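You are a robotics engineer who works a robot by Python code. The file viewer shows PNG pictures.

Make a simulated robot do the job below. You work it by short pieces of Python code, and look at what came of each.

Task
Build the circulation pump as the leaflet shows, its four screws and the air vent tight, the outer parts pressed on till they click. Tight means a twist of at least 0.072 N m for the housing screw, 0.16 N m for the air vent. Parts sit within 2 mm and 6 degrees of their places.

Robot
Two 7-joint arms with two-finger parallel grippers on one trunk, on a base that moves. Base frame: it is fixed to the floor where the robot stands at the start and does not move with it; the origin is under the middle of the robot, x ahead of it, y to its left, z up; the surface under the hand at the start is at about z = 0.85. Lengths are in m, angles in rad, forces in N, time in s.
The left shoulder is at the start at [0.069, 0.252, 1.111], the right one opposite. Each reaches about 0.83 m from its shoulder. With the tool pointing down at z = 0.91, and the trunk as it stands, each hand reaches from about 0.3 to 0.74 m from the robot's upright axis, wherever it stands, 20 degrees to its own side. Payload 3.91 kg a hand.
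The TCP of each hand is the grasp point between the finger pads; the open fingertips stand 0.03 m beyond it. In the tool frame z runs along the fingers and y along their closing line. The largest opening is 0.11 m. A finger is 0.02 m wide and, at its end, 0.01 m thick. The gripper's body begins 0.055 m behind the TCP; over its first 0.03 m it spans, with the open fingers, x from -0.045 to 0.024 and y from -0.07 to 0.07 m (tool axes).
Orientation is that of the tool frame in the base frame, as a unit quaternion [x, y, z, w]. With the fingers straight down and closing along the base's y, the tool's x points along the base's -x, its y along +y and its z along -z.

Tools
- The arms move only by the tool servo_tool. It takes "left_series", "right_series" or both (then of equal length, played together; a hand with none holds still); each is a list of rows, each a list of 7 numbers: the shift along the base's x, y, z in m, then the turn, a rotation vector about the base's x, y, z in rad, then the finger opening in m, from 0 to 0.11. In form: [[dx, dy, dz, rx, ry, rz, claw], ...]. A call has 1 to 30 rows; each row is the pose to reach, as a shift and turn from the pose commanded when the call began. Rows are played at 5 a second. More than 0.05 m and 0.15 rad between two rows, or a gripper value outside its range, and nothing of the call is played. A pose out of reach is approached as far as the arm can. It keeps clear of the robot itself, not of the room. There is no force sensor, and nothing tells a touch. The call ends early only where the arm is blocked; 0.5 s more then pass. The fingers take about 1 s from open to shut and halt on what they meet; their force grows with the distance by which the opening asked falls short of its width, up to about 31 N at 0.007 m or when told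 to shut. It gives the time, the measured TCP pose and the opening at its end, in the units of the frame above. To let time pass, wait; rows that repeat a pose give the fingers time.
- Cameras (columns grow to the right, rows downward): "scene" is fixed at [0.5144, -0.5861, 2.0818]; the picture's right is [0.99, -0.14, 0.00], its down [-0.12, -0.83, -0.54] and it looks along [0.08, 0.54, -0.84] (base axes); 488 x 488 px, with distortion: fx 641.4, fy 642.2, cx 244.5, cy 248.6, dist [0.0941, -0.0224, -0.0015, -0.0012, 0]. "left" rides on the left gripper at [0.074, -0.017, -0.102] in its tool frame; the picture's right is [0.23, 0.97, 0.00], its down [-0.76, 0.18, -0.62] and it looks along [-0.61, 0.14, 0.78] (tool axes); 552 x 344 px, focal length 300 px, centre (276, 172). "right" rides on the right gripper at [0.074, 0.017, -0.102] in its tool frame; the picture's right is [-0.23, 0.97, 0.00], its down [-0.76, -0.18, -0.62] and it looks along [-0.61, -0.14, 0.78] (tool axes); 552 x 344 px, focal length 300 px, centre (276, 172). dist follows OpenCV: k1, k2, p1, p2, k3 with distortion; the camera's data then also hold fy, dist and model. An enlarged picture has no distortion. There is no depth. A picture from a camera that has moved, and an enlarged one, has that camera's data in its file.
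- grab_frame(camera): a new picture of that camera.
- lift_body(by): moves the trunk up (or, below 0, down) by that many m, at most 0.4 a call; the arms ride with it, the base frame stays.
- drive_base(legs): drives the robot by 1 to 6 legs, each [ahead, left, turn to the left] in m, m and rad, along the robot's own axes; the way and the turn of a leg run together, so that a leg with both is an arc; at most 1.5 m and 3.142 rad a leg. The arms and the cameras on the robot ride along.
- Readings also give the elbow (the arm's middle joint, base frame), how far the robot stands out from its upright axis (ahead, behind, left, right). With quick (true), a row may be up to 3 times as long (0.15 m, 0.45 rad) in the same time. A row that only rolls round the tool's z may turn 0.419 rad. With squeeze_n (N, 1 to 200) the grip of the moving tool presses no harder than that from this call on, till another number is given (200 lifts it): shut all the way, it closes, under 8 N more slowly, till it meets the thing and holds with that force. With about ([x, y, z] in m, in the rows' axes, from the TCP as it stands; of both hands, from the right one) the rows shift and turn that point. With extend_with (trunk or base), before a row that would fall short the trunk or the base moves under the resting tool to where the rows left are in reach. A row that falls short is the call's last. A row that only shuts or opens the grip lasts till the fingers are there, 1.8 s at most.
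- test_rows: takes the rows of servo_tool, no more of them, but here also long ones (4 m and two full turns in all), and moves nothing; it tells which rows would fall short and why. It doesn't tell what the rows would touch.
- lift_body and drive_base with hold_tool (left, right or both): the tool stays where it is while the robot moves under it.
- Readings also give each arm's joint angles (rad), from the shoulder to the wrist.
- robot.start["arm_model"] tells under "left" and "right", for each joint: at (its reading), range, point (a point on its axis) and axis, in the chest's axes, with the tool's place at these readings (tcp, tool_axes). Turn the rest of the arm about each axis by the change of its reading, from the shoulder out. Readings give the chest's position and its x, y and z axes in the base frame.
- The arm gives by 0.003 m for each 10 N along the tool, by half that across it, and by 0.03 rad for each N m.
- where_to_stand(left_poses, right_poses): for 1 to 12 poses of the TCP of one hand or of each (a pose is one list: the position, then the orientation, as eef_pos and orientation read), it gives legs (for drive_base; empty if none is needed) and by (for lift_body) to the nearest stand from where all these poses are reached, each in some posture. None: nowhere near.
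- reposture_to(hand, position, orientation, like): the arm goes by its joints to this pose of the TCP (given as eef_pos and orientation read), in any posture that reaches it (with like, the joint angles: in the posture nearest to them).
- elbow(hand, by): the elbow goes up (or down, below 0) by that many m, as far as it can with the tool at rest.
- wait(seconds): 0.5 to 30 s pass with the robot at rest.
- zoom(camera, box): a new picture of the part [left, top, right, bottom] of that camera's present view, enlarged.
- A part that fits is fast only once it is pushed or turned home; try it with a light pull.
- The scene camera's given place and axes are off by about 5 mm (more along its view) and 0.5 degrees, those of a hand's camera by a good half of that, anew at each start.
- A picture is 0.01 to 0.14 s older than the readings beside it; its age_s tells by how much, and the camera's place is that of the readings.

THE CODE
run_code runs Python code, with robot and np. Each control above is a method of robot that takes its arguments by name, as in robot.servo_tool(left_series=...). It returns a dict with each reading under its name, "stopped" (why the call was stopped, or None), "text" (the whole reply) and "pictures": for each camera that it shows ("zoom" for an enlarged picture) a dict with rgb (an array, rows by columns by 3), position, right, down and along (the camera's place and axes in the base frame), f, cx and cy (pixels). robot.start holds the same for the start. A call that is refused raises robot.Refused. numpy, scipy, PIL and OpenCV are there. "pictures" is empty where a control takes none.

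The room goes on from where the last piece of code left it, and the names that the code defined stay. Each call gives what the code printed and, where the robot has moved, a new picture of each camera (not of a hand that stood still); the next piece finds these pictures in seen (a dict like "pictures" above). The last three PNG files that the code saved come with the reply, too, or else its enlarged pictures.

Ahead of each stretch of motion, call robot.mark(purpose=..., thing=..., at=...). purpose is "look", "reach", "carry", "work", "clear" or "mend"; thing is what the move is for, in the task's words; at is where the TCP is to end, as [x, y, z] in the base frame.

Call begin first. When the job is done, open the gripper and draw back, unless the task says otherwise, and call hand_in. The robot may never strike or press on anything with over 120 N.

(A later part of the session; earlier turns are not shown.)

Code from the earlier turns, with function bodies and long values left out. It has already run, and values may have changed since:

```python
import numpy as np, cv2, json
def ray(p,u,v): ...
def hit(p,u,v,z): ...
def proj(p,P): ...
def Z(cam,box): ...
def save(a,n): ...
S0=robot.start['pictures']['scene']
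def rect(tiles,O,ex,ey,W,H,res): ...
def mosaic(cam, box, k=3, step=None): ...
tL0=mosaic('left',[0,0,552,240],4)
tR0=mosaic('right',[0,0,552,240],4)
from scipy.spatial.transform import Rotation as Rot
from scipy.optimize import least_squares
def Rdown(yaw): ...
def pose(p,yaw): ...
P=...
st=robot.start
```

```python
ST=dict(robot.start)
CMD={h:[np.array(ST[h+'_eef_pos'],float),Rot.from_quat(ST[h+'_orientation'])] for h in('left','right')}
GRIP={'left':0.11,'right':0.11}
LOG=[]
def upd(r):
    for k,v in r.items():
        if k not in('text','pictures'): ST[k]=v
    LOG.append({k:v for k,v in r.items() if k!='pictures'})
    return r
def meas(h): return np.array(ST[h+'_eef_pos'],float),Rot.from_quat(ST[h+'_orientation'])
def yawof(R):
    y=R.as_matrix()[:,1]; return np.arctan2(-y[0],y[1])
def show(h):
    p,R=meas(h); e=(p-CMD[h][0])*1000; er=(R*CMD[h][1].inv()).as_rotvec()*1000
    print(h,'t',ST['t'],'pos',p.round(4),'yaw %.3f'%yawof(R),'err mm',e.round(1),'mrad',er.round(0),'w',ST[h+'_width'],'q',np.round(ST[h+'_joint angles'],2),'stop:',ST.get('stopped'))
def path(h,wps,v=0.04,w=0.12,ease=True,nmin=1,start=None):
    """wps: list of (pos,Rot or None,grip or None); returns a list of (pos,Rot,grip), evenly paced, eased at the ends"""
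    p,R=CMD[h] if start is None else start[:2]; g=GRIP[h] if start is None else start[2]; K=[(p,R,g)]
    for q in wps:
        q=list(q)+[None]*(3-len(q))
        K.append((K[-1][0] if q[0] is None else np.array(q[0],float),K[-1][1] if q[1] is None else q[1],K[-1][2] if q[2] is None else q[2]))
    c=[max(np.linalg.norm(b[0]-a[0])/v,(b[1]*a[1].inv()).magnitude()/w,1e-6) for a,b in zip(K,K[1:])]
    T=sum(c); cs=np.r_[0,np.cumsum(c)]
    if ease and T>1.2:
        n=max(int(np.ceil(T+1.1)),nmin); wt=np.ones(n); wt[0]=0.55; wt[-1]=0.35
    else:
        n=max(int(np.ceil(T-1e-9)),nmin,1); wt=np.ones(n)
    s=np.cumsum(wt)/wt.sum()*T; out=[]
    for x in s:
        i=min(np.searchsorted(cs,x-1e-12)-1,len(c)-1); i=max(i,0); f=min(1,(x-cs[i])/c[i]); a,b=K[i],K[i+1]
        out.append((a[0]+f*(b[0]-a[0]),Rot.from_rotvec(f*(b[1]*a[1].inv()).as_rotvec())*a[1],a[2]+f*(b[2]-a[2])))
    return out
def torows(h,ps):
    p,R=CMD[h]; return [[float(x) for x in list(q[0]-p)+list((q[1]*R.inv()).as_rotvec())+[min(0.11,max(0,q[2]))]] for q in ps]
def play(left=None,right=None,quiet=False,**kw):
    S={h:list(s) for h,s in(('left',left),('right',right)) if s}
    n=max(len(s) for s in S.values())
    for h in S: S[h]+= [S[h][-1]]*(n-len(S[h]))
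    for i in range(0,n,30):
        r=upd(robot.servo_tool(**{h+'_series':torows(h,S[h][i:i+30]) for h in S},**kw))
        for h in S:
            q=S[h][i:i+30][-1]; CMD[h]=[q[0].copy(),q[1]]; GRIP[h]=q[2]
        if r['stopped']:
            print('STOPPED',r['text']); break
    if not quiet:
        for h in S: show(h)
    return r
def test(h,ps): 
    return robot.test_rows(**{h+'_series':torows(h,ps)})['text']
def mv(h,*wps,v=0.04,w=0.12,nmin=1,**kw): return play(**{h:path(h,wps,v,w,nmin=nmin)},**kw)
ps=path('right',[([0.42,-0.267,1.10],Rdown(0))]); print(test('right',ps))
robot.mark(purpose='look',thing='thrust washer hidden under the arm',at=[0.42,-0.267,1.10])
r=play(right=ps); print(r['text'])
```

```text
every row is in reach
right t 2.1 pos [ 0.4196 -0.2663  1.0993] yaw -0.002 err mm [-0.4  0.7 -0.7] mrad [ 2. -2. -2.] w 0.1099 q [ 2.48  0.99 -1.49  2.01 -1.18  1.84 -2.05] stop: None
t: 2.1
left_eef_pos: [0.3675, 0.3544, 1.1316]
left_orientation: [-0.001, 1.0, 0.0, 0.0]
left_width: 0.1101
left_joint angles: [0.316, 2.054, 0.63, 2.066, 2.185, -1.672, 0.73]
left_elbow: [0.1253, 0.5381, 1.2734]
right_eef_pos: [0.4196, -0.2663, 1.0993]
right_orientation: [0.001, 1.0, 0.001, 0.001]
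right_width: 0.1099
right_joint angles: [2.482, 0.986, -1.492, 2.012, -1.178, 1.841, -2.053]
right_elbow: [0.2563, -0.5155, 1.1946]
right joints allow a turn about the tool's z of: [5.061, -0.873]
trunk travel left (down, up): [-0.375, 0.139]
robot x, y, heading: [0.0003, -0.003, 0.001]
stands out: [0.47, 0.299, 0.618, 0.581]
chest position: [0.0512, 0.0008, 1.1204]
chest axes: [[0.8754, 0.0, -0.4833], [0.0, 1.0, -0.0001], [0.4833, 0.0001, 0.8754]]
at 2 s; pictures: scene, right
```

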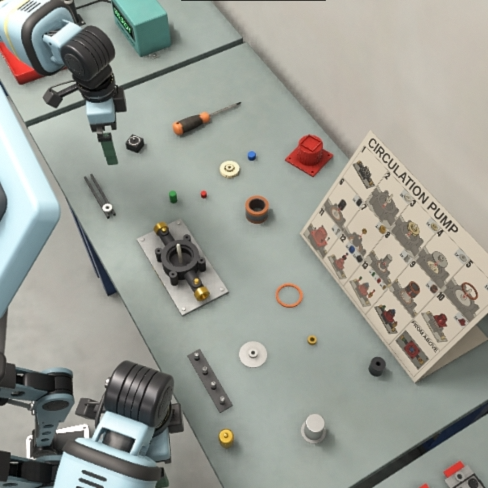

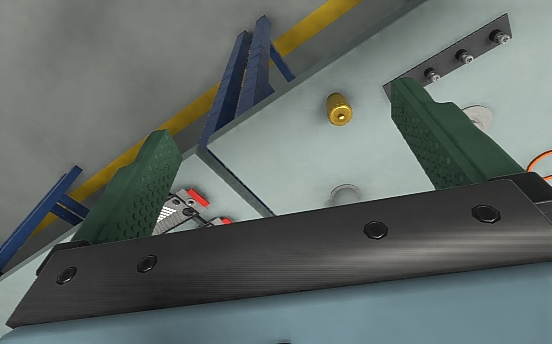

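```python
zw=Z('scene',[70,160,135,225]); save(cv2.resize(zw['rgb'],None,fx=2,fy=2,interpolation=cv2.INTER_CUBIC),'a.png')
zp1=Z('scene',[130,212,236,318]); save(cv2.resize(zp1['rgb'],None,fx=2,fy=2,interpolation=cv2.INTER_CUBIC),'b.png')
save(Z('scene',[0,318,170,488])['rgb'],'c.png')
tt1=[]
for x0 in range(70,400,70):
    for y0 in range(80,440,70):
        y1=min(y0,488-81)
        tt1.append(Z('scene',[x0,y1,x0+81,y1+81]))
tR1=mosaic('right',[200,0,552,230],4)
save(cv2.resize(zw['rgb'],None,fx=2,fy=2,interpolation=cv2.INTER_CUBIC),'a.png')
```

```text
at 2 s; pictures: b.png, c.png, a.png
```

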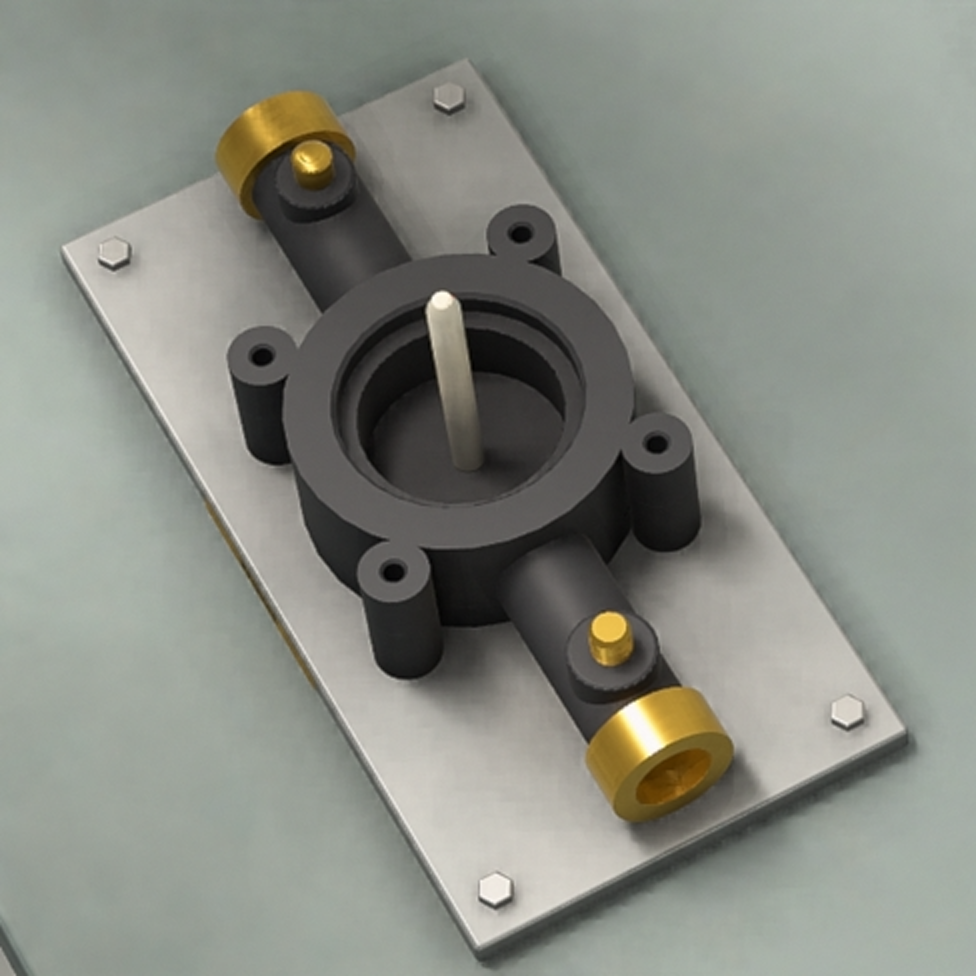

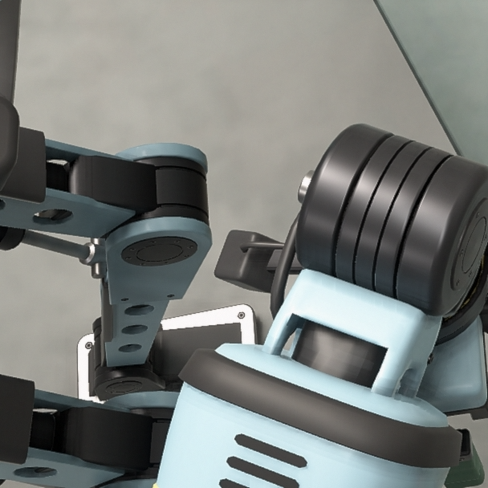

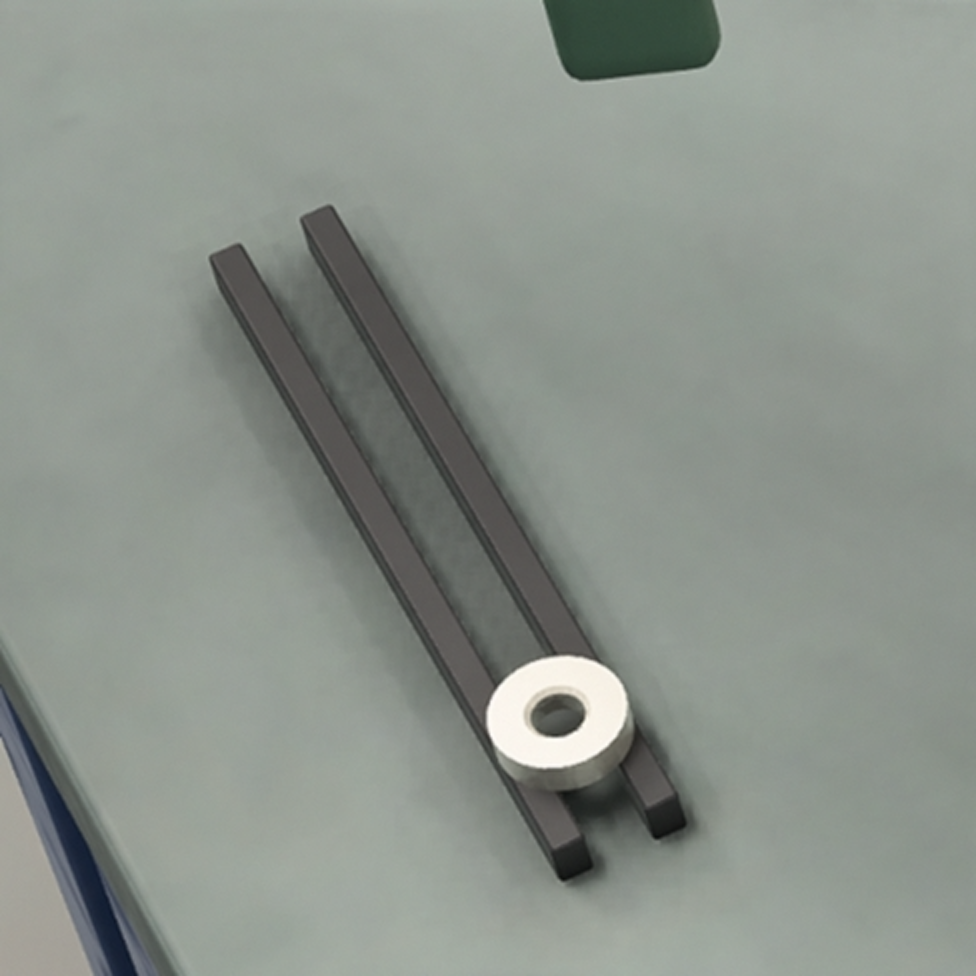

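```python
def nrm(p,Pw):
    q=np.asarray(Pw)-p['position']; return np.stack([q@p['right']/(q@p['along']),q@p['down']/(q@p['along'])],-1)
def camM(p):
    M=np.stack([p['right'],p['down'],p['along']],1); U,_,Vt=np.linalg.svd(M); return U@Vt
V={}
def addview(name,cam,tiles): V[name]=dict(cam=cam,tiles=tiles,pos=np.array(tiles[0]['position']),M=camM(tiles[0]))
addview('S','scene',tt1); addview('L0','left',tL0); addview('R0','right',tR0); addview('R1','right',tR1)
pk=dict(bFR=dict(S=(1075,645),L0=(1053,644),R0=(1055,649)),bNR=dict(S=(1134,790),L0=(1113,791),R0=(1115,797)),bFL=dict(S=(755,776),L0=(729,777)),
tip=dict(S=(857,788),L0=(983,705),R0=(854,747)),hFR=dict(S=(939,707),R0=(929,688)),hFL=dict(S=(828,751),R0=(810,738)),hNR=dict(S=(984,818),L0=(1030,788)),
nipR=dict(S=(1027,734),L0=(1086,691),R0=(1024,714)),imp=dict(S=(504,544),L0=(476,537)),red=dict(S=(623,665),L0=(598,661)),green=dict(S=(609,789),L0=(600,775)),
boxpin=dict(S=(292,927),L0=(268,919)),stator=dict(S=(713,461),R0=(687,434)),ring=dict(S=(1133,406),R0=(1110,414)),bush=dict(S=(1317,358),R0=(1300,360),L0=(1296,354)),
plate=dict(S=(1337,570),R0=(1323,572)),can=dict(S=(1605,406),R0=(1651,361)),vent=dict(S=(1603,697),R0=(1644,676)),
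s1=dict(S=(1314,764),R0=(1310,763)),s2=dict(S=(1372,741),R0=(1368,740)),s3=dict(S=(1428,718),R0=(1426,716)),s4=dict(S=(1484,695),R0=(1485,692)),knob=dict(S=(448,443),L0=(418,434)))
PTS=[]
for n,d in pk.items():
    for v,(c,r_) in d.items():
        PTS.append((n,v,nrm(V[v]['tiles'][0],[0.95-0.0006*r_,0.75-0.0006*c,0.85])))
CAL={c:np.zeros(6) for c in('scene','left','right')}
def campose(v,cal=None):
    w=V[v]; c=(cal or CAL)[w['cam']]
    return w['pos']+w['M']@c[:3], w['M']@Rot.from_rotvec(c[3:]).as_matrix()
def pn(v,Pw,cal=None):
    o,M=campose(v,cal); q=(np.asarray(Pw)-o)@M; return q[...,:2]/q[...,2:]
names=list(pk)
def res(x):
    cal={c:x[6*i:6*i+6] for i,c in enumerate(('scene','left','right'))}; X=x[18:].reshape(-1,3)
    o=[x[:3]/np.array([.005,.005,.008]),x[3:6]/.008,x[6:9]/.003,x[9:12]/.005,x[12:15]/.003,x[15:18]/.005]
    for n,v,xy in PTS:
        Xn=X[names.index(n)]; o.append((pn(v,Xn,cal)-xy)*np.linalg.norm(Xn-V[v]['pos'])/0.0005)
    return np.concatenate(o)
x0=np.r_[np.zeros(18),np.array([[0.95-0.0006*pk[n]['S'][1],0.75-0.0006*pk[n]['S'][0],0.87] for n in names]).ravel()]
s=least_squares(res,x0); print(s.cost, (s.x[:18].reshape(3,6)*1000).round(1))
for i,c in enumerate(('scene','left','right')): CAL[c]=s.x[6*i:6*i+6]
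X0={n:s.x[18:].reshape(-1,3)[i] for i,n in enumerate(names)}
for n in names: print(n,X0[n].round(4))
```

```text
4.9291579422880645 [[-0.  -3.5 -3.6  5.9 -3.   0.7]
 [-1.2 -0.1 -1.   2.  -1.6  2.1]
 [ 0.6 -1.   1.5 -2.4  1.9  0.2]]
bFR [0.5602 0.1173 0.8527]
bNR [0.4725 0.0816 0.8526]
bFL [0.481  0.3108 0.8536]
tip [0.4766 0.196  0.9318]
hFR [0.5225 0.1769 0.8892]
hFL [0.4965 0.2442 0.8856]
hNR [0.4575 0.1506 0.8887]
nipR [0.5068 0.1233 0.8933]
imp [0.6205 0.4596 0.8576]
red [0.5478 0.3881 0.8571]
green [0.4736 0.3853 0.8713]
boxpin [0.3915 0.5717 0.8749]
stator [0.6674 0.3156 0.8814]
ring [0.7053 0.0859 0.8463]
bush [ 0.7333 -0.0285  0.8519]
plate [ 0.6053 -0.0419  0.8547]
can [ 0.6981 -0.2153  0.8937]
vent [ 0.5288 -0.2132  0.8904]
s1 [ 0.4887 -0.0333  0.8662]
s2 [ 0.5025 -0.0671  0.8643]
s3 [ 0.5163 -0.1006  0.8645]
s4 [ 0.53   -0.1345  0.8654]
knob [0.6813 0.4937 0.8574]
at 2 s; pictures: none, as the robot has not moved
```

```python
TH=0.3885
def hitv(v,t,u,vv,z):
    x=np.array([(u-t['cx'])/t['f'],(vv-t['cy'])/t['f'],1]); o,M=campose(v); d=M@x; return o+d*(z-o[2])/d[2]
X0['washer']=hitv('S',zw,280,356,0.858); print(X0['washer'])
robot.mark(purpose='reach',thing='pump parts (stand square to the table)',at=[0.335,0.52,1.13])
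r=upd(robot.drive_base(legs=[[0.141*np.cos(TH/2),0.141*np.sin(TH/2),TH]])); print(r['text'])
def resync(*hs):
    for h in hs or('left','right'): CMD[h]=list(meas(h))
resync()
```

```text
[0.31736031 0.37547046 0.858     ]
t: 4.0
left_eef_pos: [0.335, 0.5215, 1.1322]
left_orientation: [-0.195, 0.981, 0.0, 0.0]
left_width: 0.1101
left_joint angles: [0.316, 2.054, 0.63, 2.066, 2.185, -1.672, 0.73]
left_elbow: [0.0403, 0.6009, 1.2737]
right_eef_pos: [0.6196, -0.0311, 1.0989]
right_orientation: [-0.194, 0.981, -0.001, 0.0]
right_width: 0.1099
right_joint angles: [2.48, 0.986, -1.492, 2.014, -1.18, 1.841, -2.051]
right_elbow: [0.5636, -0.3225, 1.1961]
trunk travel left (down, up): [-0.376, 0.139]
robot x, y, heading: [0.1287, 0.0558, 0.391]
stands out: [0.47, 0.299, 0.618, 0.581]
chest position: [0.1777, 0.073, 1.1218]
chest axes: [[0.8092, 0.3335, -0.4838], [-0.3811, 0.9245, -0.0001], [0.4472, 0.1844, 0.8752]]
at 4 s; pictures: scene, right, left
```

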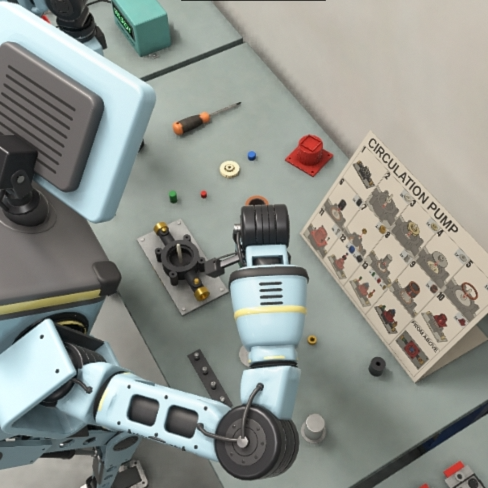

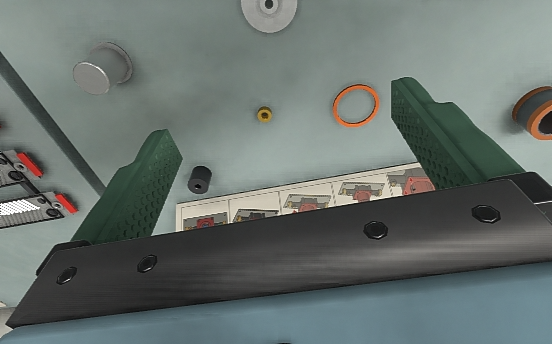

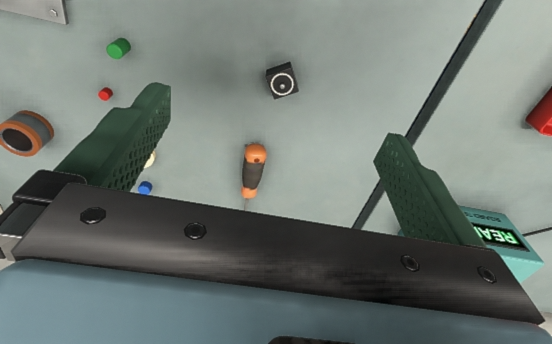

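```python
addview('L2','left',mosaic('left',[0,0,420,230],4)); addview('R2','right',mosaic('right',[40,0,552,230],4))
AM=robot.start['arm_model']
def chest():
    A=np.array(ST['chest axes']).T; U,_,Vt=np.linalg.svd(A); return np.array(ST['chest position']),U@Vt
def fk(h,q,ch=None,full=False):
    m=AM[h]; R=np.eye(3); t=np.zeros(3); pts=[]
    for i in range(7):
        a=np.array(m['axis'][i]); a=a/np.linalg.norm(a); p=np.array(m['point'][i]); pts.append(R@p+t)
        Ri=Rot.from_rotvec(a*(q[i]-m['at'][i])).as_matrix(); t=R@(p-Ri@p)+t; R=R@Ri
    c,A=ch or chest(); T=np.array(m['tool_axes']).T
    p=c+A@(R@np.array(m['tcp'])+t); Rr=Rot.from_matrix(A@R@T)
    return (p,Rr,[c+A@x for x in pts]) if full else (p,Rr)
LO=np.array(AM['left']['range'])[:,0]; HI=np.array(AM['left']['range'])[:,1]
def ik(h,p,R,q0,ez=None,ch=None):
    def f(q):
        a,b,pts=fk(h,q,ch,True); o=[(a-p)*100,(b*R.inv()).as_rotvec()*30,(q-q0)*0.02]
        if ez is not None: o.append([(pts[3][2]-ez)*5])
        return np.concatenate(o)
    s=least_squares(f,np.clip(q0,LO+.021,HI-.021),bounds=(LO+.02,HI-.02)); a,b,pts=fk(h,s.x,ch,True)
    return s.x,np.linalg.norm(a-p),(b*R.inv()).magnitude(),pts[3]
for h in('left','right'): print(fk(h,ST[h+'_joint angles'])[0],ST[h+'_eef_pos'])
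qA=np.array([2.48,0.99,-1.49,2.01,-1.18,1.84,-2.05]); qB=qA+[0,0,0,0,np.pi,-2*1.84,np.pi]
for nm,q0 in(('A',qA),('B',qB)):
  for n,p in dict(washer=[0.317,0.375,0.89],pump=[0.477,0.196,0.92],pumphi=[0.477,0.196,1.1],imp=[0.62,0.46,0.88],stator=[.667,.316,.89],knob=[.681,.494,.875],box=[.39,.57,.88]).items():
    q,e,er,el=ik('left',np.array(p),Rdown(TH),q0,ez=p[2]+0.24); print(nm,n,q.round(2),round(e,4),round(er,3),el.round(2))
```

```text
[0.33513079 0.52148416 1.13285691] [0.335, 0.5215, 1.1322]
[ 0.61965873 -0.03240163  1.09962217] [0.6196, -0.0311, 1.0989]
A washer [ 2.22  1.02 -1.88  2.49 -1.62  1.41 -1.68] 0.0229 0.048 [0.18 0.64 1.13]
A pump [ 2.24  0.24 -1.73  2.   -1.48  1.4  -1.41] 0.0 0.0 [0.38 0.48 1.16]
A pumphi [ 2.86  0.22 -1.84  1.85 -0.84  1.34 -1.72] 0.0 0.0 [0.3  0.45 1.34]
A imp [ 2.12  0.5  -1.78  1.31 -1.48  1.4  -2.34] 0.0 0.0 [0.33 0.55 1.12]
A stator [ 2.15  0.15 -1.81  1.15 -1.41  1.39 -2.17] 0.0 0.0 [0.4  0.46 1.13]
A knob [ 2.11  0.28 -1.87  0.81 -1.34  1.39 -2.65] 0.0 0.0 [0.38 0.5  1.11]
A box [ 2.21  1.27 -1.85  2.02 -1.61  1.41 -2.4 ] 0.0 0.0 [0.1  0.65 1.12]
B washer [ 2.22  1.02 -1.87  2.49  1.52 -1.41  1.46] 0.0228 0.048 [0.18 0.64 1.13]
B pump [ 2.24  0.24 -1.73  2.    1.66 -1.4   1.73] 0.0 0.0 [0.38 0.48 1.16]
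B pumphi [ 2.86  0.22 -1.84  1.85  2.3  -1.34  1.42] 0.0 0.0 [0.3  0.45 1.34]
B imp [ 2.12  0.5  -1.78  1.31  1.66 -1.4   0.8 ] 0.0 0.0 [0.33 0.55 1.12]
B stator [ 2.15  0.15 -1.81  1.15  1.74 -1.39  0.97] 0.0 0.0 [0.4  0.46 1.13]
B knob [ 2.11  0.28 -1.87  0.8   1.8  -1.39  0.49] 0.0 0.0 [0.38 0.5  1.11]
B box [ 2.21  1.27 -1.85  2.02  1.54 -1.41  0.74] 0.0 0.0 [0.1  0.65 1.12]
at 4 s; pictures: 178_zoom.png, 179_zoom.png, 180_zoom.png
```

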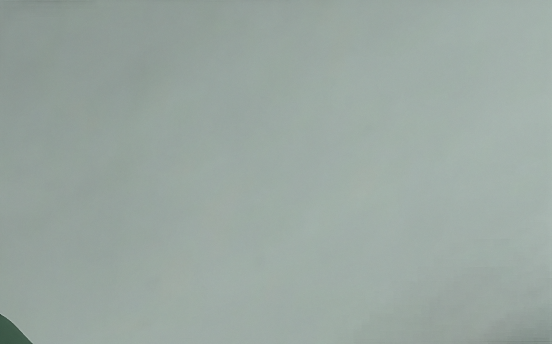

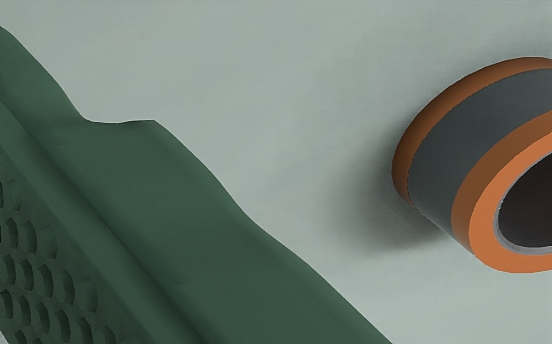

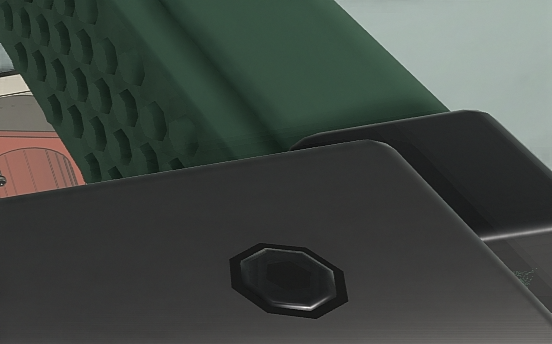

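```python
def tp(h,*poses):
    return test(h,[(np.array(p,float),R,0.04) for p,R in poses])
W0=[0.317,0.375]
print(tp('left',(W0+[0.99],Rdown(TH)),(W0+[0.88],Rdown(TH))))
print(robot.where_to_stand(left_poses=[pose(W0+[0.99],TH),pose(W0+[0.88],TH)])['text'])
print(robot.where_to_stand(left_poses=[pose(W0+[0.99],TH),pose(W0+[0.88],TH),pose([0.477,0.196,0.9],TH),pose([0.62,0.46,0.88],TH)])['text'])
print(robot.where_to_stand(left_poses=[pose([0.82,0.465,0.91],TH)])['text'])
print(robot.where_to_stand(left_poses=[pose([0.681,0.494,0.875],TH),pose([.667,.316,.89],TH)],right_poses=[pose([0.86,-0.11,0.885],TH)])['text'])
for n,p in dict(plate=[.605,-.042,.878],ring=[.705,.086,.875],rotor=[.86,-.11,.885],bush=[.733,-.028,.875],can=[.698,-.215,.9],s1=[.489,-.033,.89],s4=[.53,-.134,.89],vent=[.529,-.213,.89],pump=[.477,.196,.92]).items():
    print(n,tp('right',(p,Rdown(TH))))
```

```text
left hand would fall short: row 1, 2 (row 1: joint 4 at its end (1 is at the shoulder); short by 0.033 m and 0.0 rad; the last pose is in reach with the trunk moved by 0.05 m; with extend_with the robot looks for a place from which the rows are in reach)
legs: []
by: 0.1
legs: [[0.0, -0.15, 0.0]]
by: 0.0
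legs: [[0.15, 0.0, 0.0], [0.0, 0.0, -0.524]]
by: 0.1
legs: [[0.15, 0.0, 0.0]]
by: 0.0
plate every row is in reach
ring every row is in reach
rotor every row is in reach
bush every row is in reach
can every row is in reach
s1 right hand would fall short: row 1 (row 1: joint 4 at its end (1 is at the shoulder); short by 0.05 m and 0.0 rad; the last pose is in reach with the trunk moved by 0.05 m; with extend_with the robot looks for a place from which the rows are in reach)
s4 right hand would fall short: row 1 (row 1: joint 4 at its end (1 is at the shoulder); short by 0.037 m and 0.0 rad; the last pose is in reach with the trunk moved by 0.05 m; with extend_with the robot looks for a place from which the rows are in reach)
vent right hand would fall short: row 1 (row 1: joint 4 at its end (1 is at the shoulder); short by 0.037 m and 0.0 rad; the last pose is in reach with the trunk moved by 0.05 m; with extend_with the robot looks for a place from which the rows are in reach)
pump every row is in reach
at 4 s; pictures: scene
```

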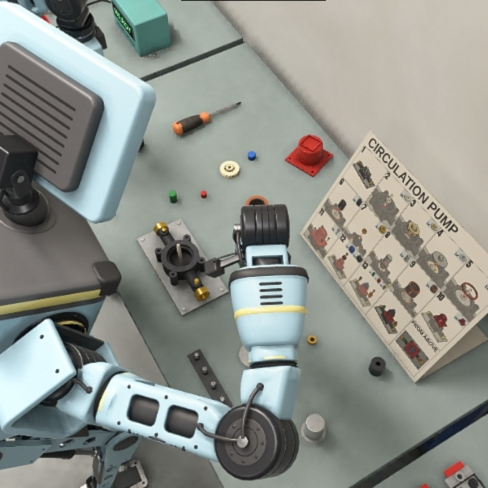

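```python
robot.mark(purpose='reach',thing='thrust washer',at=W0+[0.99])
r=upd(robot.lift_body(by=0.08,hold_tool='both')); print(r['text']); 
show('left'); show('right')
print(tp('left',(W0+[0.99],Rdown(TH)),(W0+[0.88],Rdown(TH)),(W0+[0.99],Rdown(TH)),([.477,.196,.99],Rdown(TH)),([.477,.196,.9],Rdown(TH)),([.62,.46,.88],Rdown(TH))))
for n,p in dict(washerhi=W0+[0.98],washer=[0.317,0.375,0.88],pump=[0.477,0.196,0.92],pumphi=[0.477,0.196,1.1],imp=[0.62,0.46,0.88],stator=[.667,.316,.89],knob=[.681,.494,.875],box=[.39,.57,.88]).items():
    q,e,er,el=ik('left',np.array(p),Rdown(TH),qB,ez=p[2]+0.27); print(n,q.round(2),round(e,4),round(er,3),el.round(2))
```

```text
t: 6.0
left_eef_pos: [0.3346, 0.5216, 1.1319]
left_orientation: [-0.195, 0.981, 0.0, 0.0]
left_width: 0.1101
left_joint angles: [0.033, 2.053, 0.503, 2.14, 2.033, -1.447, 0.737]
left_elbow: [0.0377, 0.5993, 1.3462]
right_eef_pos: [0.6187, -0.0327, 1.0984]
right_orientation: [-0.194, 0.981, -0.001, 0.0]
right_width: 0.1099
right_joint angles: [2.225, 1.0, -1.648, 2.044, -1.342, 1.656, -2.094]
right_elbow: [0.5538, -0.3313, 1.2549]
trunk travel left (down, up): [-0.456, 0.059]
robot x, y, heading: [0.1289, 0.0559, 0.391]
stands out: [0.47, 0.28, 0.62, 0.583]
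chest position: [0.1547, 0.065, 1.2034]
chest axes: [[0.8684, 0.3583, -0.3428], [-0.3814, 0.9244, 0.0], [0.3168, 0.1307, 0.9394]]
left t 6.0 pos [0.3346 0.5216 1.1319] yaw 0.392 err mm [-0.4  0.1 -0.3] mrad [0. 0. 0.] w 0.1101 q [ 0.03  2.05  0.5   2.14  2.03 -1.45  0.74] stop: None
right t 6.0 pos [ 0.6187 -0.0327  1.0984] yaw 0.390 err mm [-0.9 -1.6 -0.5] mrad [0. 0. 0.] w 0.1099 q [ 2.22  1.   -1.65  2.04 -1.34  1.66 -2.09] stop: None
left hand would fall short: row 1, 3, 4, 5, 6 (row 1: joint 4 at its end (1 is at the shoulder); short by 0.008 m and 0.0 rad; another posture of the arm reaches the last pose; with extend_with the robot looks for a place from which the rows are in reach)
washerhi [ 2.25  0.99 -2.05  2.49  1.54 -1.31  1.46] 0.0068 0.014 [0.16 0.62 1.25]
washer [ 1.73  1.01 -1.88  2.43  1.14 -1.35  1.48] 0.0 0.0 [0.16 0.63 1.15]
pump [ 1.92  0.22 -1.84  1.89  1.49 -1.32  1.68] 0.0 0.0 [0.37 0.47 1.19]
pumphi [ 2.5   0.21 -1.88  1.88  2.08 -1.26  1.5 ] 0.0 0.0 [0.32 0.45 1.37]
imp [ 1.79  0.4  -1.76  1.08  1.57 -1.31  0.69] 0.0 0.0 [0.33 0.52 1.15]
stator [ 1.84  0.05 -1.85  0.9   1.68 -1.3   0.84] 0.0 0.0 [0.39 0.42 1.16]
knob [ 1.73  0.   -1.7   0.19  1.66 -1.35  0.19] 0.0033 0.007 [0.39 0.4  1.13]
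box [ 1.62  1.18 -1.58  1.87  1.37 -1.33  0.71] 0.0 0.0 [0.1  0.64 1.15]
at 6 s; pictures: scene
```

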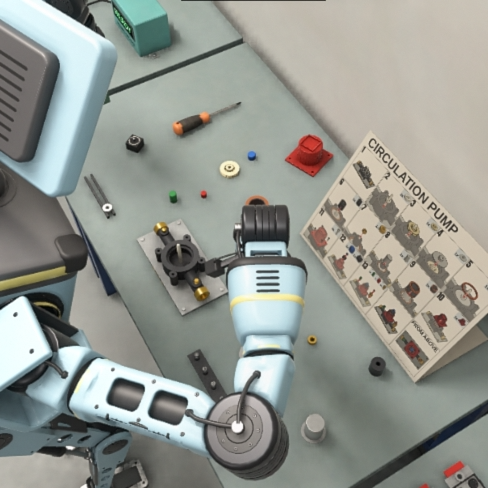

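```python
tgt=np.array([0.343,0.386,1.01])
q1,e,er,el=ik('left',tgt,Rdown(TH),qB,ez=1.25); print(q1.round(2),e,el)
q0=np.array(ST['left_joint angles'])
for f in np.linspace(0,1,9):
    p,R,pts=fk('left',q0+f*(q1-q0),None,True); print(p.round(3),R.as_matrix()[:,2].round(2),pts[3].round(2))
```

```text
[ 2.24  1.01 -1.91  2.43  1.63 -1.4   1.39] 1.9166719091776384e-07 [0.1547442  0.62541673 1.24996285]
[0.335 0.523 1.132] [-0.  0. -1.] [0.04 0.6  1.35]
[0.303 0.549 1.114] [ 0.04 -0.05 -1.  ] [-0.01  0.61  1.32]
[0.288 0.55  1.086] [ 0.09 -0.13 -0.99] [-0.04  0.61  1.27]
[0.292 0.53  1.057] [ 0.13 -0.22 -0.97] [-0.04  0.62  1.23]
[0.309 0.494 1.035] [ 0.13 -0.29 -0.95] [-0.01  0.63  1.19]
[0.328 0.452 1.023] [ 0.11 -0.32 -0.94] [0.03 0.63 1.17]
[0.342 0.412 1.017] [ 0.07 -0.28 -0.96] [0.07 0.64 1.17]
[0.346 0.388 1.013] [ 0.03 -0.18 -0.98] [0.12 0.64 1.2 ]
[0.343 0.386 1.01 ] [-0. -0. -1.] [0.15 0.63 1.25]
at 6 s; pictures: none, as the robot has not moved
```

```python
robot.mark(purpose='reach',thing='thrust washer',at=[0.317,0.375,0.885])
r=upd(robot.reposture_to(hand='left',position=list(tgt),orientation=list(Rdown(TH).as_quat()),like=list(q1))); print(r['text'])
CMD['left']=[tgt.copy(),Rdown(TH)]; show('left')
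addview('L3','left',mosaic('left',[0,0,552,230],4))
def topview(v,c,z,size,res,yaw=TH):
    """plan view of plane z round c, in calibrated camera; up = table-forward"""
    eu=np.array([np.cos(yaw),np.sin(yaw),0]); ev=np.array([-np.sin(yaw),np.cos(yaw),0])
    n=int(size/res); a=(np.arange(n)-n/2+.5)*res
    Pw=np.array([c[0],c[1],z])-a[None,:,None]*ev-a[:,None,None]*eu
    return sample(v,pn(v,Pw))
def sample(v,xy,flt=False):
    out=np.zeros(xy.shape[:-1]+(3,),np.float32); best=np.full(xy.shape[:-1],-1e9)
    for t in V[v]['tiles']:
        u=(t['cx']+t['f']*xy[...,0]).astype(np.float32); w_=(t['cy']+t['f']*xy[...,1]).astype(np.float32); h,w=t['rgb'].shape[:2]
        m=np.minimum(np.minimum(u,w-1-u),np.minimum(w_,h-1-w_))
        if not (m>0).any(): continue
        sc=np.where(m>3,m+t['f'],m); k=(sc>best)&(m>0)
        im=cv2.remap(t['rgb'].astype(np.float32),u,w_,cv2.INTER_CUBIC); out[k]=im[k]; best[k]=sc[k]
    return out if flt else np.clip(out,0,255).astype(np.uint8)
save(topview('L3',[0.42,0.33],0.85,0.45,0.0004),'a.png')
```

```text
t: 11.1
left_eef_pos: [0.3443, 0.3867, 1.0093]
left_orientation: [-0.195, 0.981, 0.0, 0.001]
left_width: 0.1101
left_joint angles: [2.183, 1.019, -1.841, 2.433, 1.621, -1.436, 1.391]
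left_elbow: [0.1524, 0.626, 1.2371]
right_eef_pos: [0.6207, -0.0313, 1.1009]
right_orientation: [-0.194, 0.981, -0.001, 0.001]
right_width: 0.1099
right_joint angles: [2.231, 1.002, -1.644, 2.046, -1.34, 1.658, -2.094]
right_elbow: [0.5538, -0.3313, 1.2549]
trunk travel left (down, up): [-0.456, 0.059]
robot x, y, heading: [0.1289, 0.0559, 0.391]
stands out: [0.47, 0.28, 0.589, 0.584]
chest position: [0.1552, 0.0645, 1.2035]
chest axes: [[0.8679, 0.3581, -0.3443], [-0.3814, 0.9244, 0.0001], [0.3183, 0.1313, 0.9389]]
left t 11.1 pos [0.3443 0.3867 1.0093] yaw 0.392 err mm [ 1.3  0.7 -0.7] mrad [ 0. -2.  4.] w 0.1101 q [ 2.18  1.02 -1.84  2.43  1.62 -1.44  1.39] stop: None
at 11 s; pictures: scene, left, a.png
```

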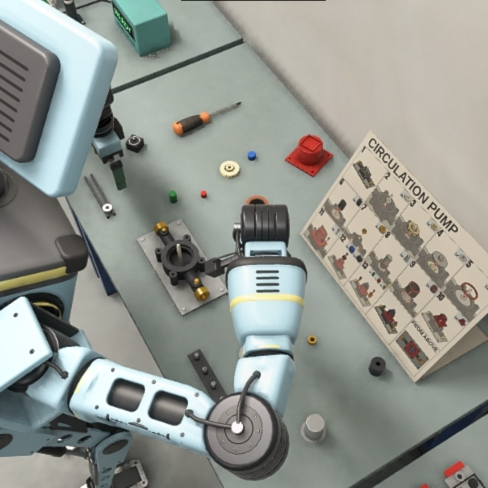

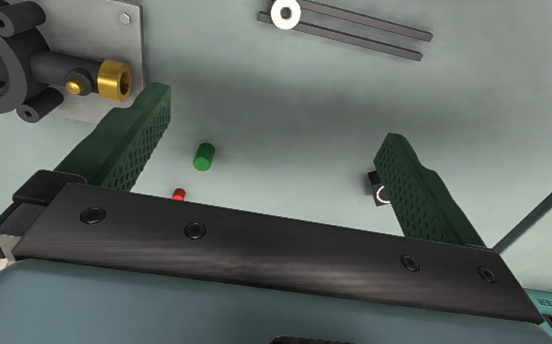

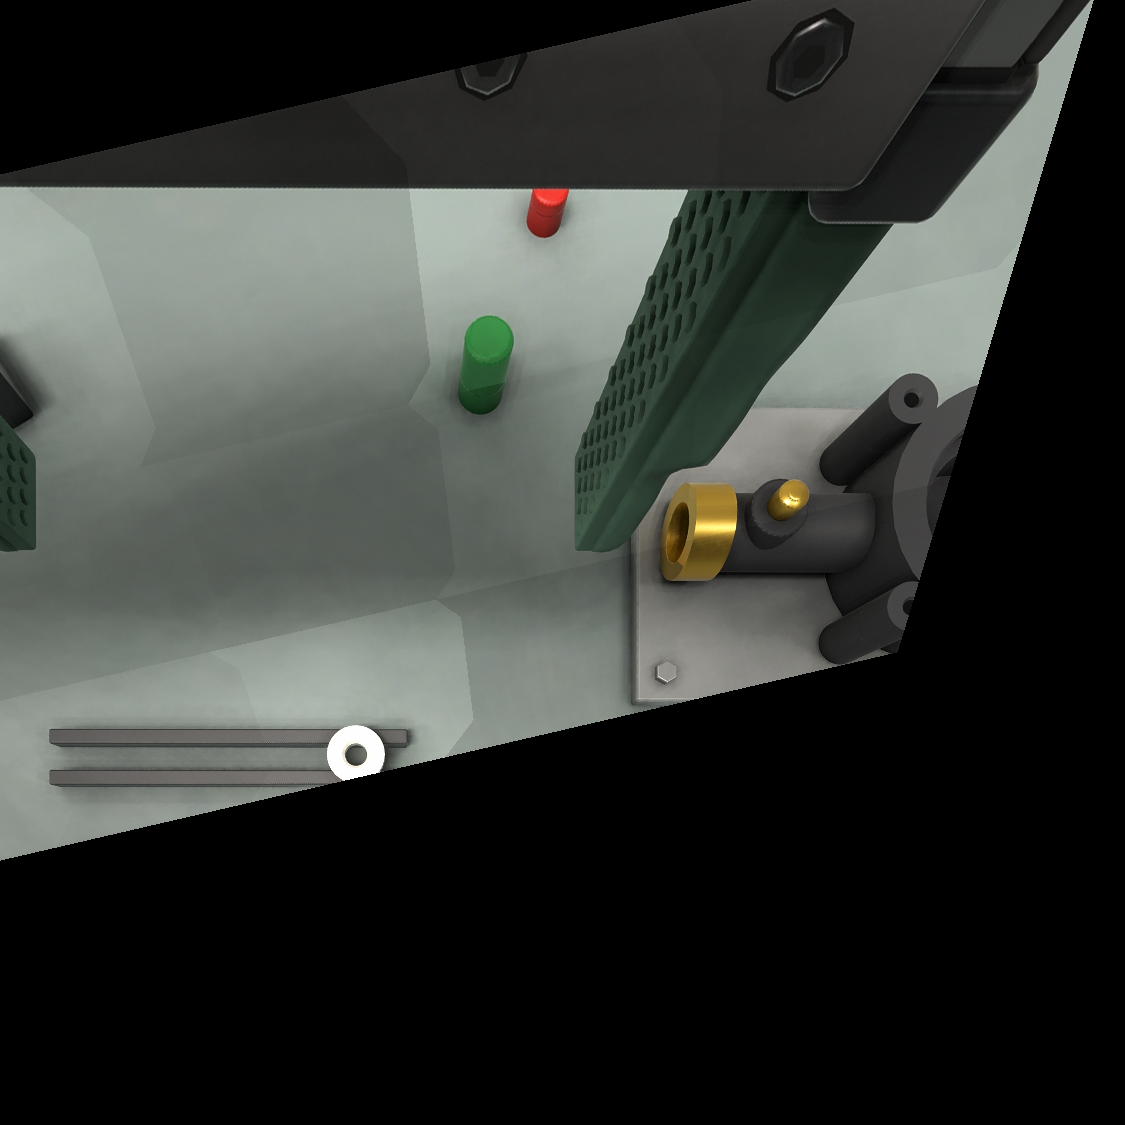

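```python
from scipy import ndimage as ndi
DV={}   # per view pose corrections
def campose(v,cal=None,dv=None):
    w=V[v]; c=(cal or CAL)[w['cam']]; d=(DV if dv is None else dv).get(v,np.zeros(6))
    return w['pos']+w['M']@c[:3]+d[:3], Rot.from_rotvec(d[3:]).as_matrix()@w['M']@Rot.from_rotvec(c[3:]).as_matrix()
def back(v,xy,z):
    o,M=campose(v); d=np.concatenate([xy,np.ones(xy.shape[:-1]+(1,))],-1)@M.T; return o+d*((z-o[2])/d[...,2])[...,None]
def findcirc(v,c,r,sr=0.003,dr=0.12,res=None,arc=None):
    """find a level circle near c with radius about r; returns edge points (normalised), centre, radius, rms, share"""
    res=res or max(0.00008,r/120); half=r*(1+dr)+sr+0.0015; n=int(2*half/res)|1; a=(np.arange(n)-n//2)*res
    Pw=np.stack([c[0]+a[None,:]+0*a[:,None],c[1]+a[:,None]+0*a[None,:],np.full((n,n),c[2])],-1)
    im=sample(v,pn(v,Pw),True); valid=ndi.minimum_filter(im.sum(-1)>0,9)
    px=np.linalg.norm(np.array(c)-V[v]['pos'])/max(t['f'] for t in V[v]['tiles']); sg=max(0.8,0.6*px/res)
    im=np.sqrt(np.maximum(im,0)+4)
    gx=ndi.gaussian_filter(im,(sg,sg,0),order=(0,1,0))*valid[...,None]; gy=ndi.gaussian_filter(im,(sg,sg,0),order=(1,0,0))*valid[...,None]
    A=np.linspace(0,2*np.pi,96,endpoint=False) if arc is None else np.linspace(arc[0],arc[1],96); ca,sa=np.cos(A),np.sin(A)
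    st=max(1,int(sg)); k=int(sr/res); off=np.arange(-k,k+1,st); best=(-1,)
    for rr in np.arange(r*(1-dr),r*(1+dr)+1e-9,res*st):
        sc=0
        for cc,ss in zip(ca[::2],sa[::2]):
            ix=np.round(n//2+off+rr/res*cc).astype(int); iy=np.round(n//2+off+rr/res*ss).astype(int)
            sc=sc+np.sqrt(np.linalg.norm(gx[np.ix_(iy,ix)]*cc+gy[np.ix_(iy,ix)]*ss,axis=-1))
        j,i=np.unravel_index(np.argmax(sc),sc.shape)
        if sc[j,i]>best[0]: best=(sc[j,i],off[i],off[j],rr/res)
    p=np.array(best[1:],float)
    for it,wd in enumerate((3*sg+1,2*sg+.5)):
        ts=np.linspace(-wd,wd,41); X=n//2+p[0]+(p[2]+ts[None])*ca[:,None]; Y=n//2+p[1]+(p[2]+ts[None])*sa[:,None]
        g=np.linalg.norm(np.stack([ndi.map_coordinates(gx[...,ch],[Y,X],order=1)*ca[:,None]+ndi.map_coordinates(gy[...,ch],[Y,X],order=1)*sa[:,None] for ch in range(3)],-1),axis=-1)
        j=g.argmax(1); gm=g.max(1); ok=(j>1)&(j<39)&(gm>0.2*np.percentile(gm,70))&(gm>1e-3)
        if ok.sum()<12: return None
        ex_=(X[np.arange(96),j]-n//2)[ok]; ey_=(Y[np.arange(96),j]-n//2)[ok]
        s=least_squares(lambda p:np.hypot(ex_-p[0],ey_-p[1])-p[2],p,loss='cauchy',f_scale=0.5*sg); p=s.x
    good=np.abs(s.fun)<1.2*sg
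    E=np.stack([c[0]+ex_[good]*res,c[1]+ey_[good]*res,np.full(good.sum(),c[2])],-1)
    return dict(xy=pn(v,E),c=np.array([c[0]+p[0]*res,c[1]+p[1]*res,c[2]]),r=p[2]*res,rms=np.sqrt(np.mean(s.fun[good]**2))*res,share=good.sum()/96)
CI={}; OB={}
def patch(v,c,r,xy=None,label='',n=200,k=1.5,more=()):
    half=r*k+0.002; res=2*half/n; im=topview(v,c,c[2],2*half+res*.1,res).copy()
    eu=np.array([np.cos(TH),np.sin(TH),0]); ev=np.array([-np.sin(TH),np.cos(TH),0])
    if xy is not None:
        for q in back(v,xy,c[2])[::2]-c: cv2.circle(im,(int(round((n/2-.5-q@ev/res)*16)),int(round((n/2-.5-q@eu/res)*16))),12,(255,0,255),-1,cv2.LINE_AA,4)
    cv2.putText(im,label,(2,12),0,0.42,(255,255,0),1,cv2.LINE_AA); return im[:n,:n]
def sheet(ims,name='a.png',cols=8):
    cols=min(cols,len(ims)); ims=list(ims)+[np.zeros_like(ims[0])]*(-len(ims)%cols)
    save(np.vstack([np.hstack(ims[i:i+cols]) for i in range(0,len(ims),cols)]),name)
def observe(pairs,sr=0.003,dr=0.1,name='a.png',n_=200,cols=8):
    ims=[]
    for n,vs in pairs.items():
        for v in vs.split():
            c=CI[n]; f=findcirc(v,c[:3],c[3],sr,dr)
            if f is None: print(n,v,'none'); continue
            OB[n,v]=f['xy']; print(n,v,((f['c']-c[:3])[:2]*1000).round(2),'r %.2f rms %.2f share %.2f'%(f['r']*1000,f['rms']*1000,f['share']))
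            ims.append(patch(v,f['c'],f['r'],f['xy'],n+' '+v,n_))
    if ims: sheet(ims,name,cols)
ims=[patch(v,X0[n],r_,None,n+' '+v,260,1.3) for n,r_,v in [('washer',.012,'L3'),('imp',.025,'S'),('plate',.03,'R2'),('ring',.03,'R2'),('bush',.01,'R2'),('can',.02,'R2'),('stator',.03,'L2'),('green',.01,'L3'),('red',.008,'L2'),('knob',.012,'L2'),('boxpin',.02,'L2'),('vent',.018,'R1'),('s2',.007,'R1'),('hFL',.009,'L3'),('tip',.045,'S')]]
sheet(ims,cols=5)
```

```text
at 11 s; pictures: a.png
```

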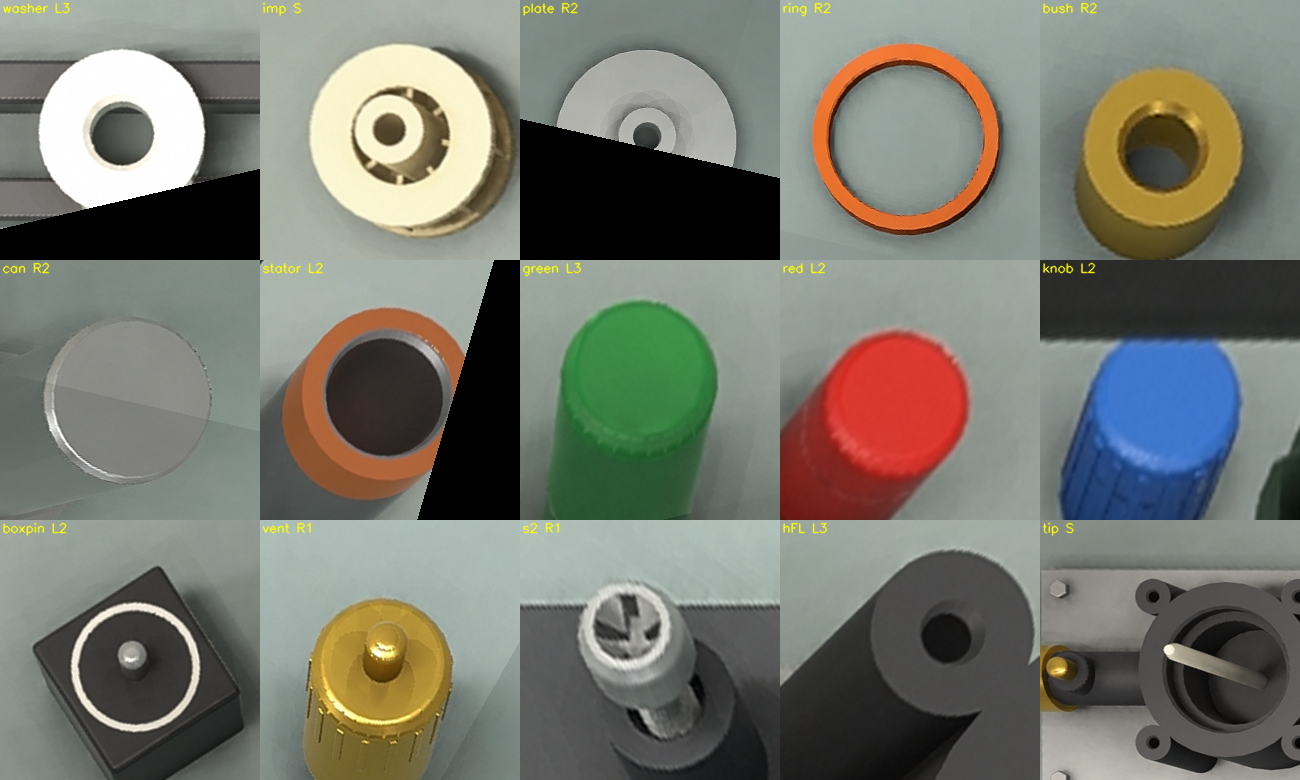

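```python
eu=np.array([np.cos(TH),np.sin(TH),0]); ev=np.array([-np.sin(TH),np.cos(TH),0]); ez=np.array([0,0,1.])
C0=np.array([0.4766,0.196,0.8887])
def ci(n,p,r,dz=0): CI[n]=np.r_[np.array(p)+[0,0,dz],r]
ci('washer',X0['washer'],.0112); ci('impD',X0['imp'],.0239,-.006); ci('impH',X0['imp'],.009); ci('plateD',X0['plate'],.0284,-.009); ci('plateH',X0['plate'],.009)
ci('ring',X0['ring'],.0292); ci('bush',X0['bush'],.009); ci('stator',X0['stator'],.0268); ci('boxring',X0['boxpin'],.0137,-.01)
ci('rim',C0,.0415); ci('rimI',C0,.0298)
for n,(a,b) in dict(FR=(1,-1),FL=(1,1),NR=(-1,-1),NL=(-1,1)).items():
    ci('h'+n,C0+.0353*(a*eu+b*ev),.0083); ci('b'+n,C0+.0475*a*eu+.1045*b*ev,.0042,-.036)
ci('can',X0['can'],.0178); ci('green',X0['green'],.0088); ci('red',X0['red'],.0068)
ci('rotor',hit(S0,376,362,0.875),.0148)
f=findcirc('S',CI['rotor'][:3],.0148,sr=0.015); print(f['c'],f['r'])
CI['rotor'][:3]=f['c']
observe(dict(washer='S L3',impD='S L0',impH='S L0',plateD='S R0 R2',plateH='S R0',ring='S R0 R2',bush='S R0 R2',stator='S R0 L2',boxring='S L0 L2',rim='S L0',rimI='S L0',
 hFR='S R0',hFL='S R0 L3',hNR='S L0',hNL='S L0',bFR='S L0 R0',bFL='S L0 L2',bNR='S L0 R0',bNL='S L0 L3',can='S R0 R2',rotor='S R2'),sr=0.004,dr=0.06,n_=180,cols=9)
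```

```text
[ 0.84975401 -0.10905227  0.875     ] 0.015042774871464293
washer S [-0.74  0.54] r 11.15 rms 0.05 share 0.98
washer L3 [-0.72  0.9 ] r 11.24 rms 0.03 share 0.77
impD S [0.32 1.93] r 24.27 rms 0.08 share 0.99
impD L0 [1.78 0.89] r 24.37 rms 0.09 share 0.99
impH S [0.09 0.26] r 9.15 rms 0.10 share 0.96
impH L0 [0.03 0.21] r 9.12 rms 0.11 share 0.93
plateD S [0.3  0.69] r 29.21 rms 0.07 share 1.00
plateD R0 [0.7  0.26] r 29.20 rms 0.07 share 0.86
plateD R2 [-2.02  0.04] r 29.27 rms 0.06 share 0.52
plateH S [0.22 0.2 ] r 9.06 rms 0.05 share 0.54
plateH R0 [0.17 0.36] r 9.07 rms 0.04 share 1.00
ring S [-0.32  0.68] r 29.16 rms 0.10 share 0.97
ring R0 [0.22 0.26] r 29.23 rms 0.11 share 0.95
ring R2 [-2.54  0.42] r 29.32 rms 0.08 share 0.95
bush S [-0.23  0.5 ] r 9.07 rms 0.04 share 1.00
bush R0 [0.34 0.07] r 8.99 rms 0.07 share 0.98
bush R2 [-2.19 -0.06] r 9.08 rms 0.06 share 1.00
stator S [0.32 0.63] r 27.27 rms 0.07 share 0.97
stator R0 [0.37 0.71] r 27.34 rms 0.09 share 0.98
stator L2 [-1.43  0.16] r 27.10 rms 0.09 share 0.71
boxring S [-0.35  3.14] r 14.27 rms 0.05 share 1.00
boxring L0 [0.99 2.38] r 14.39 rms 0.06 share 1.00
boxring L2 [0.23 0.03] r 14.29 rms 0.04 share 1.00
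rim S [0.04 0.57] r 42.21 rms 0.12 share 0.80
rim L0 [0.35 0.06] r 42.05 rms 0.13 share 0.54
rimI S [0.08 0.56] r 30.80 rms 0.09 share 0.98
rimI L0 [-0.32  0.87] r 29.68 rms 0.09 share 0.50
hFR S [-0.1   0.62] r 8.59 rms 0.06 share 0.81
hFR R0 [-0.17  0.4 ] r 8.55 rms 0.04 share 0.82
hFL S [0.08 0.48] r 8.52 rms 0.05 share 0.77
hFL R0 [-0.15  0.31] r 8.55 rms 0.05 share 0.78
hFL L3 [0.9  0.12] r 8.56 rms 0.06 share 0.83
hNR S [0.06 0.66] r 8.64 rms 0.05 share 0.84
hNR L0 [0.38 0.36] r 8.51 rms 0.04 share 0.81
hNL S [0.2 0.4] r 8.54 rms 0.06 share 0.83
hNL L0 [0.6  0.06] r 8.59 rms 0.05 share 0.84
bFR S [0.08 0.83] r 3.72 rms 0.12 share 0.88
bFR L0 [ 0.98 -0.61] r 3.68 rms 0.13 share 0.57
bFR R0 [0.51 0.43] r 3.75 rms 0.13 share 0.79
bFL S [-0.   1.8] r 3.87 rms 0.11 share 0.86
bFL L0 [1.2  0.18] r 3.89 rms 0.13 share 0.88
bFL L2 [-0.19  0.4 ] r 3.75 rms 0.12 share 0.77
bNR S [0.22 0.94] r 3.69 rms 0.12 share 0.91
bNR L0 [ 1.31 -0.61] r 4.05 rms 0.13 share 0.71
bNR R0 [0.47 0.36] r 3.73 rms 0.13 share 0.92
bNL S [0.32 1.47] r 3.74 rms 0.11 share 0.89
bNL L0 [0.88 0.26] r 3.72 rms 0.12 share 0.81
bNL L3 [1.19 0.72] r 3.75 rms 0.09 share 0.66
can S [-0.47  0.43] r 16.90 rms 0.06 share 1.00
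can R0 [0.07 0.12] r 18.09 rms 0.10 share 0.71
can R2 [-1.65 -1.06] r 16.75 rms 0.09 share 0.80
rotor S [0.   0.01] r 15.04 rms 0.07 share 0.83
rotor R2 [-2.49  0.42] r 15.03 rms 0.07 share 0.88
at 11 s; pictures: a.png
```

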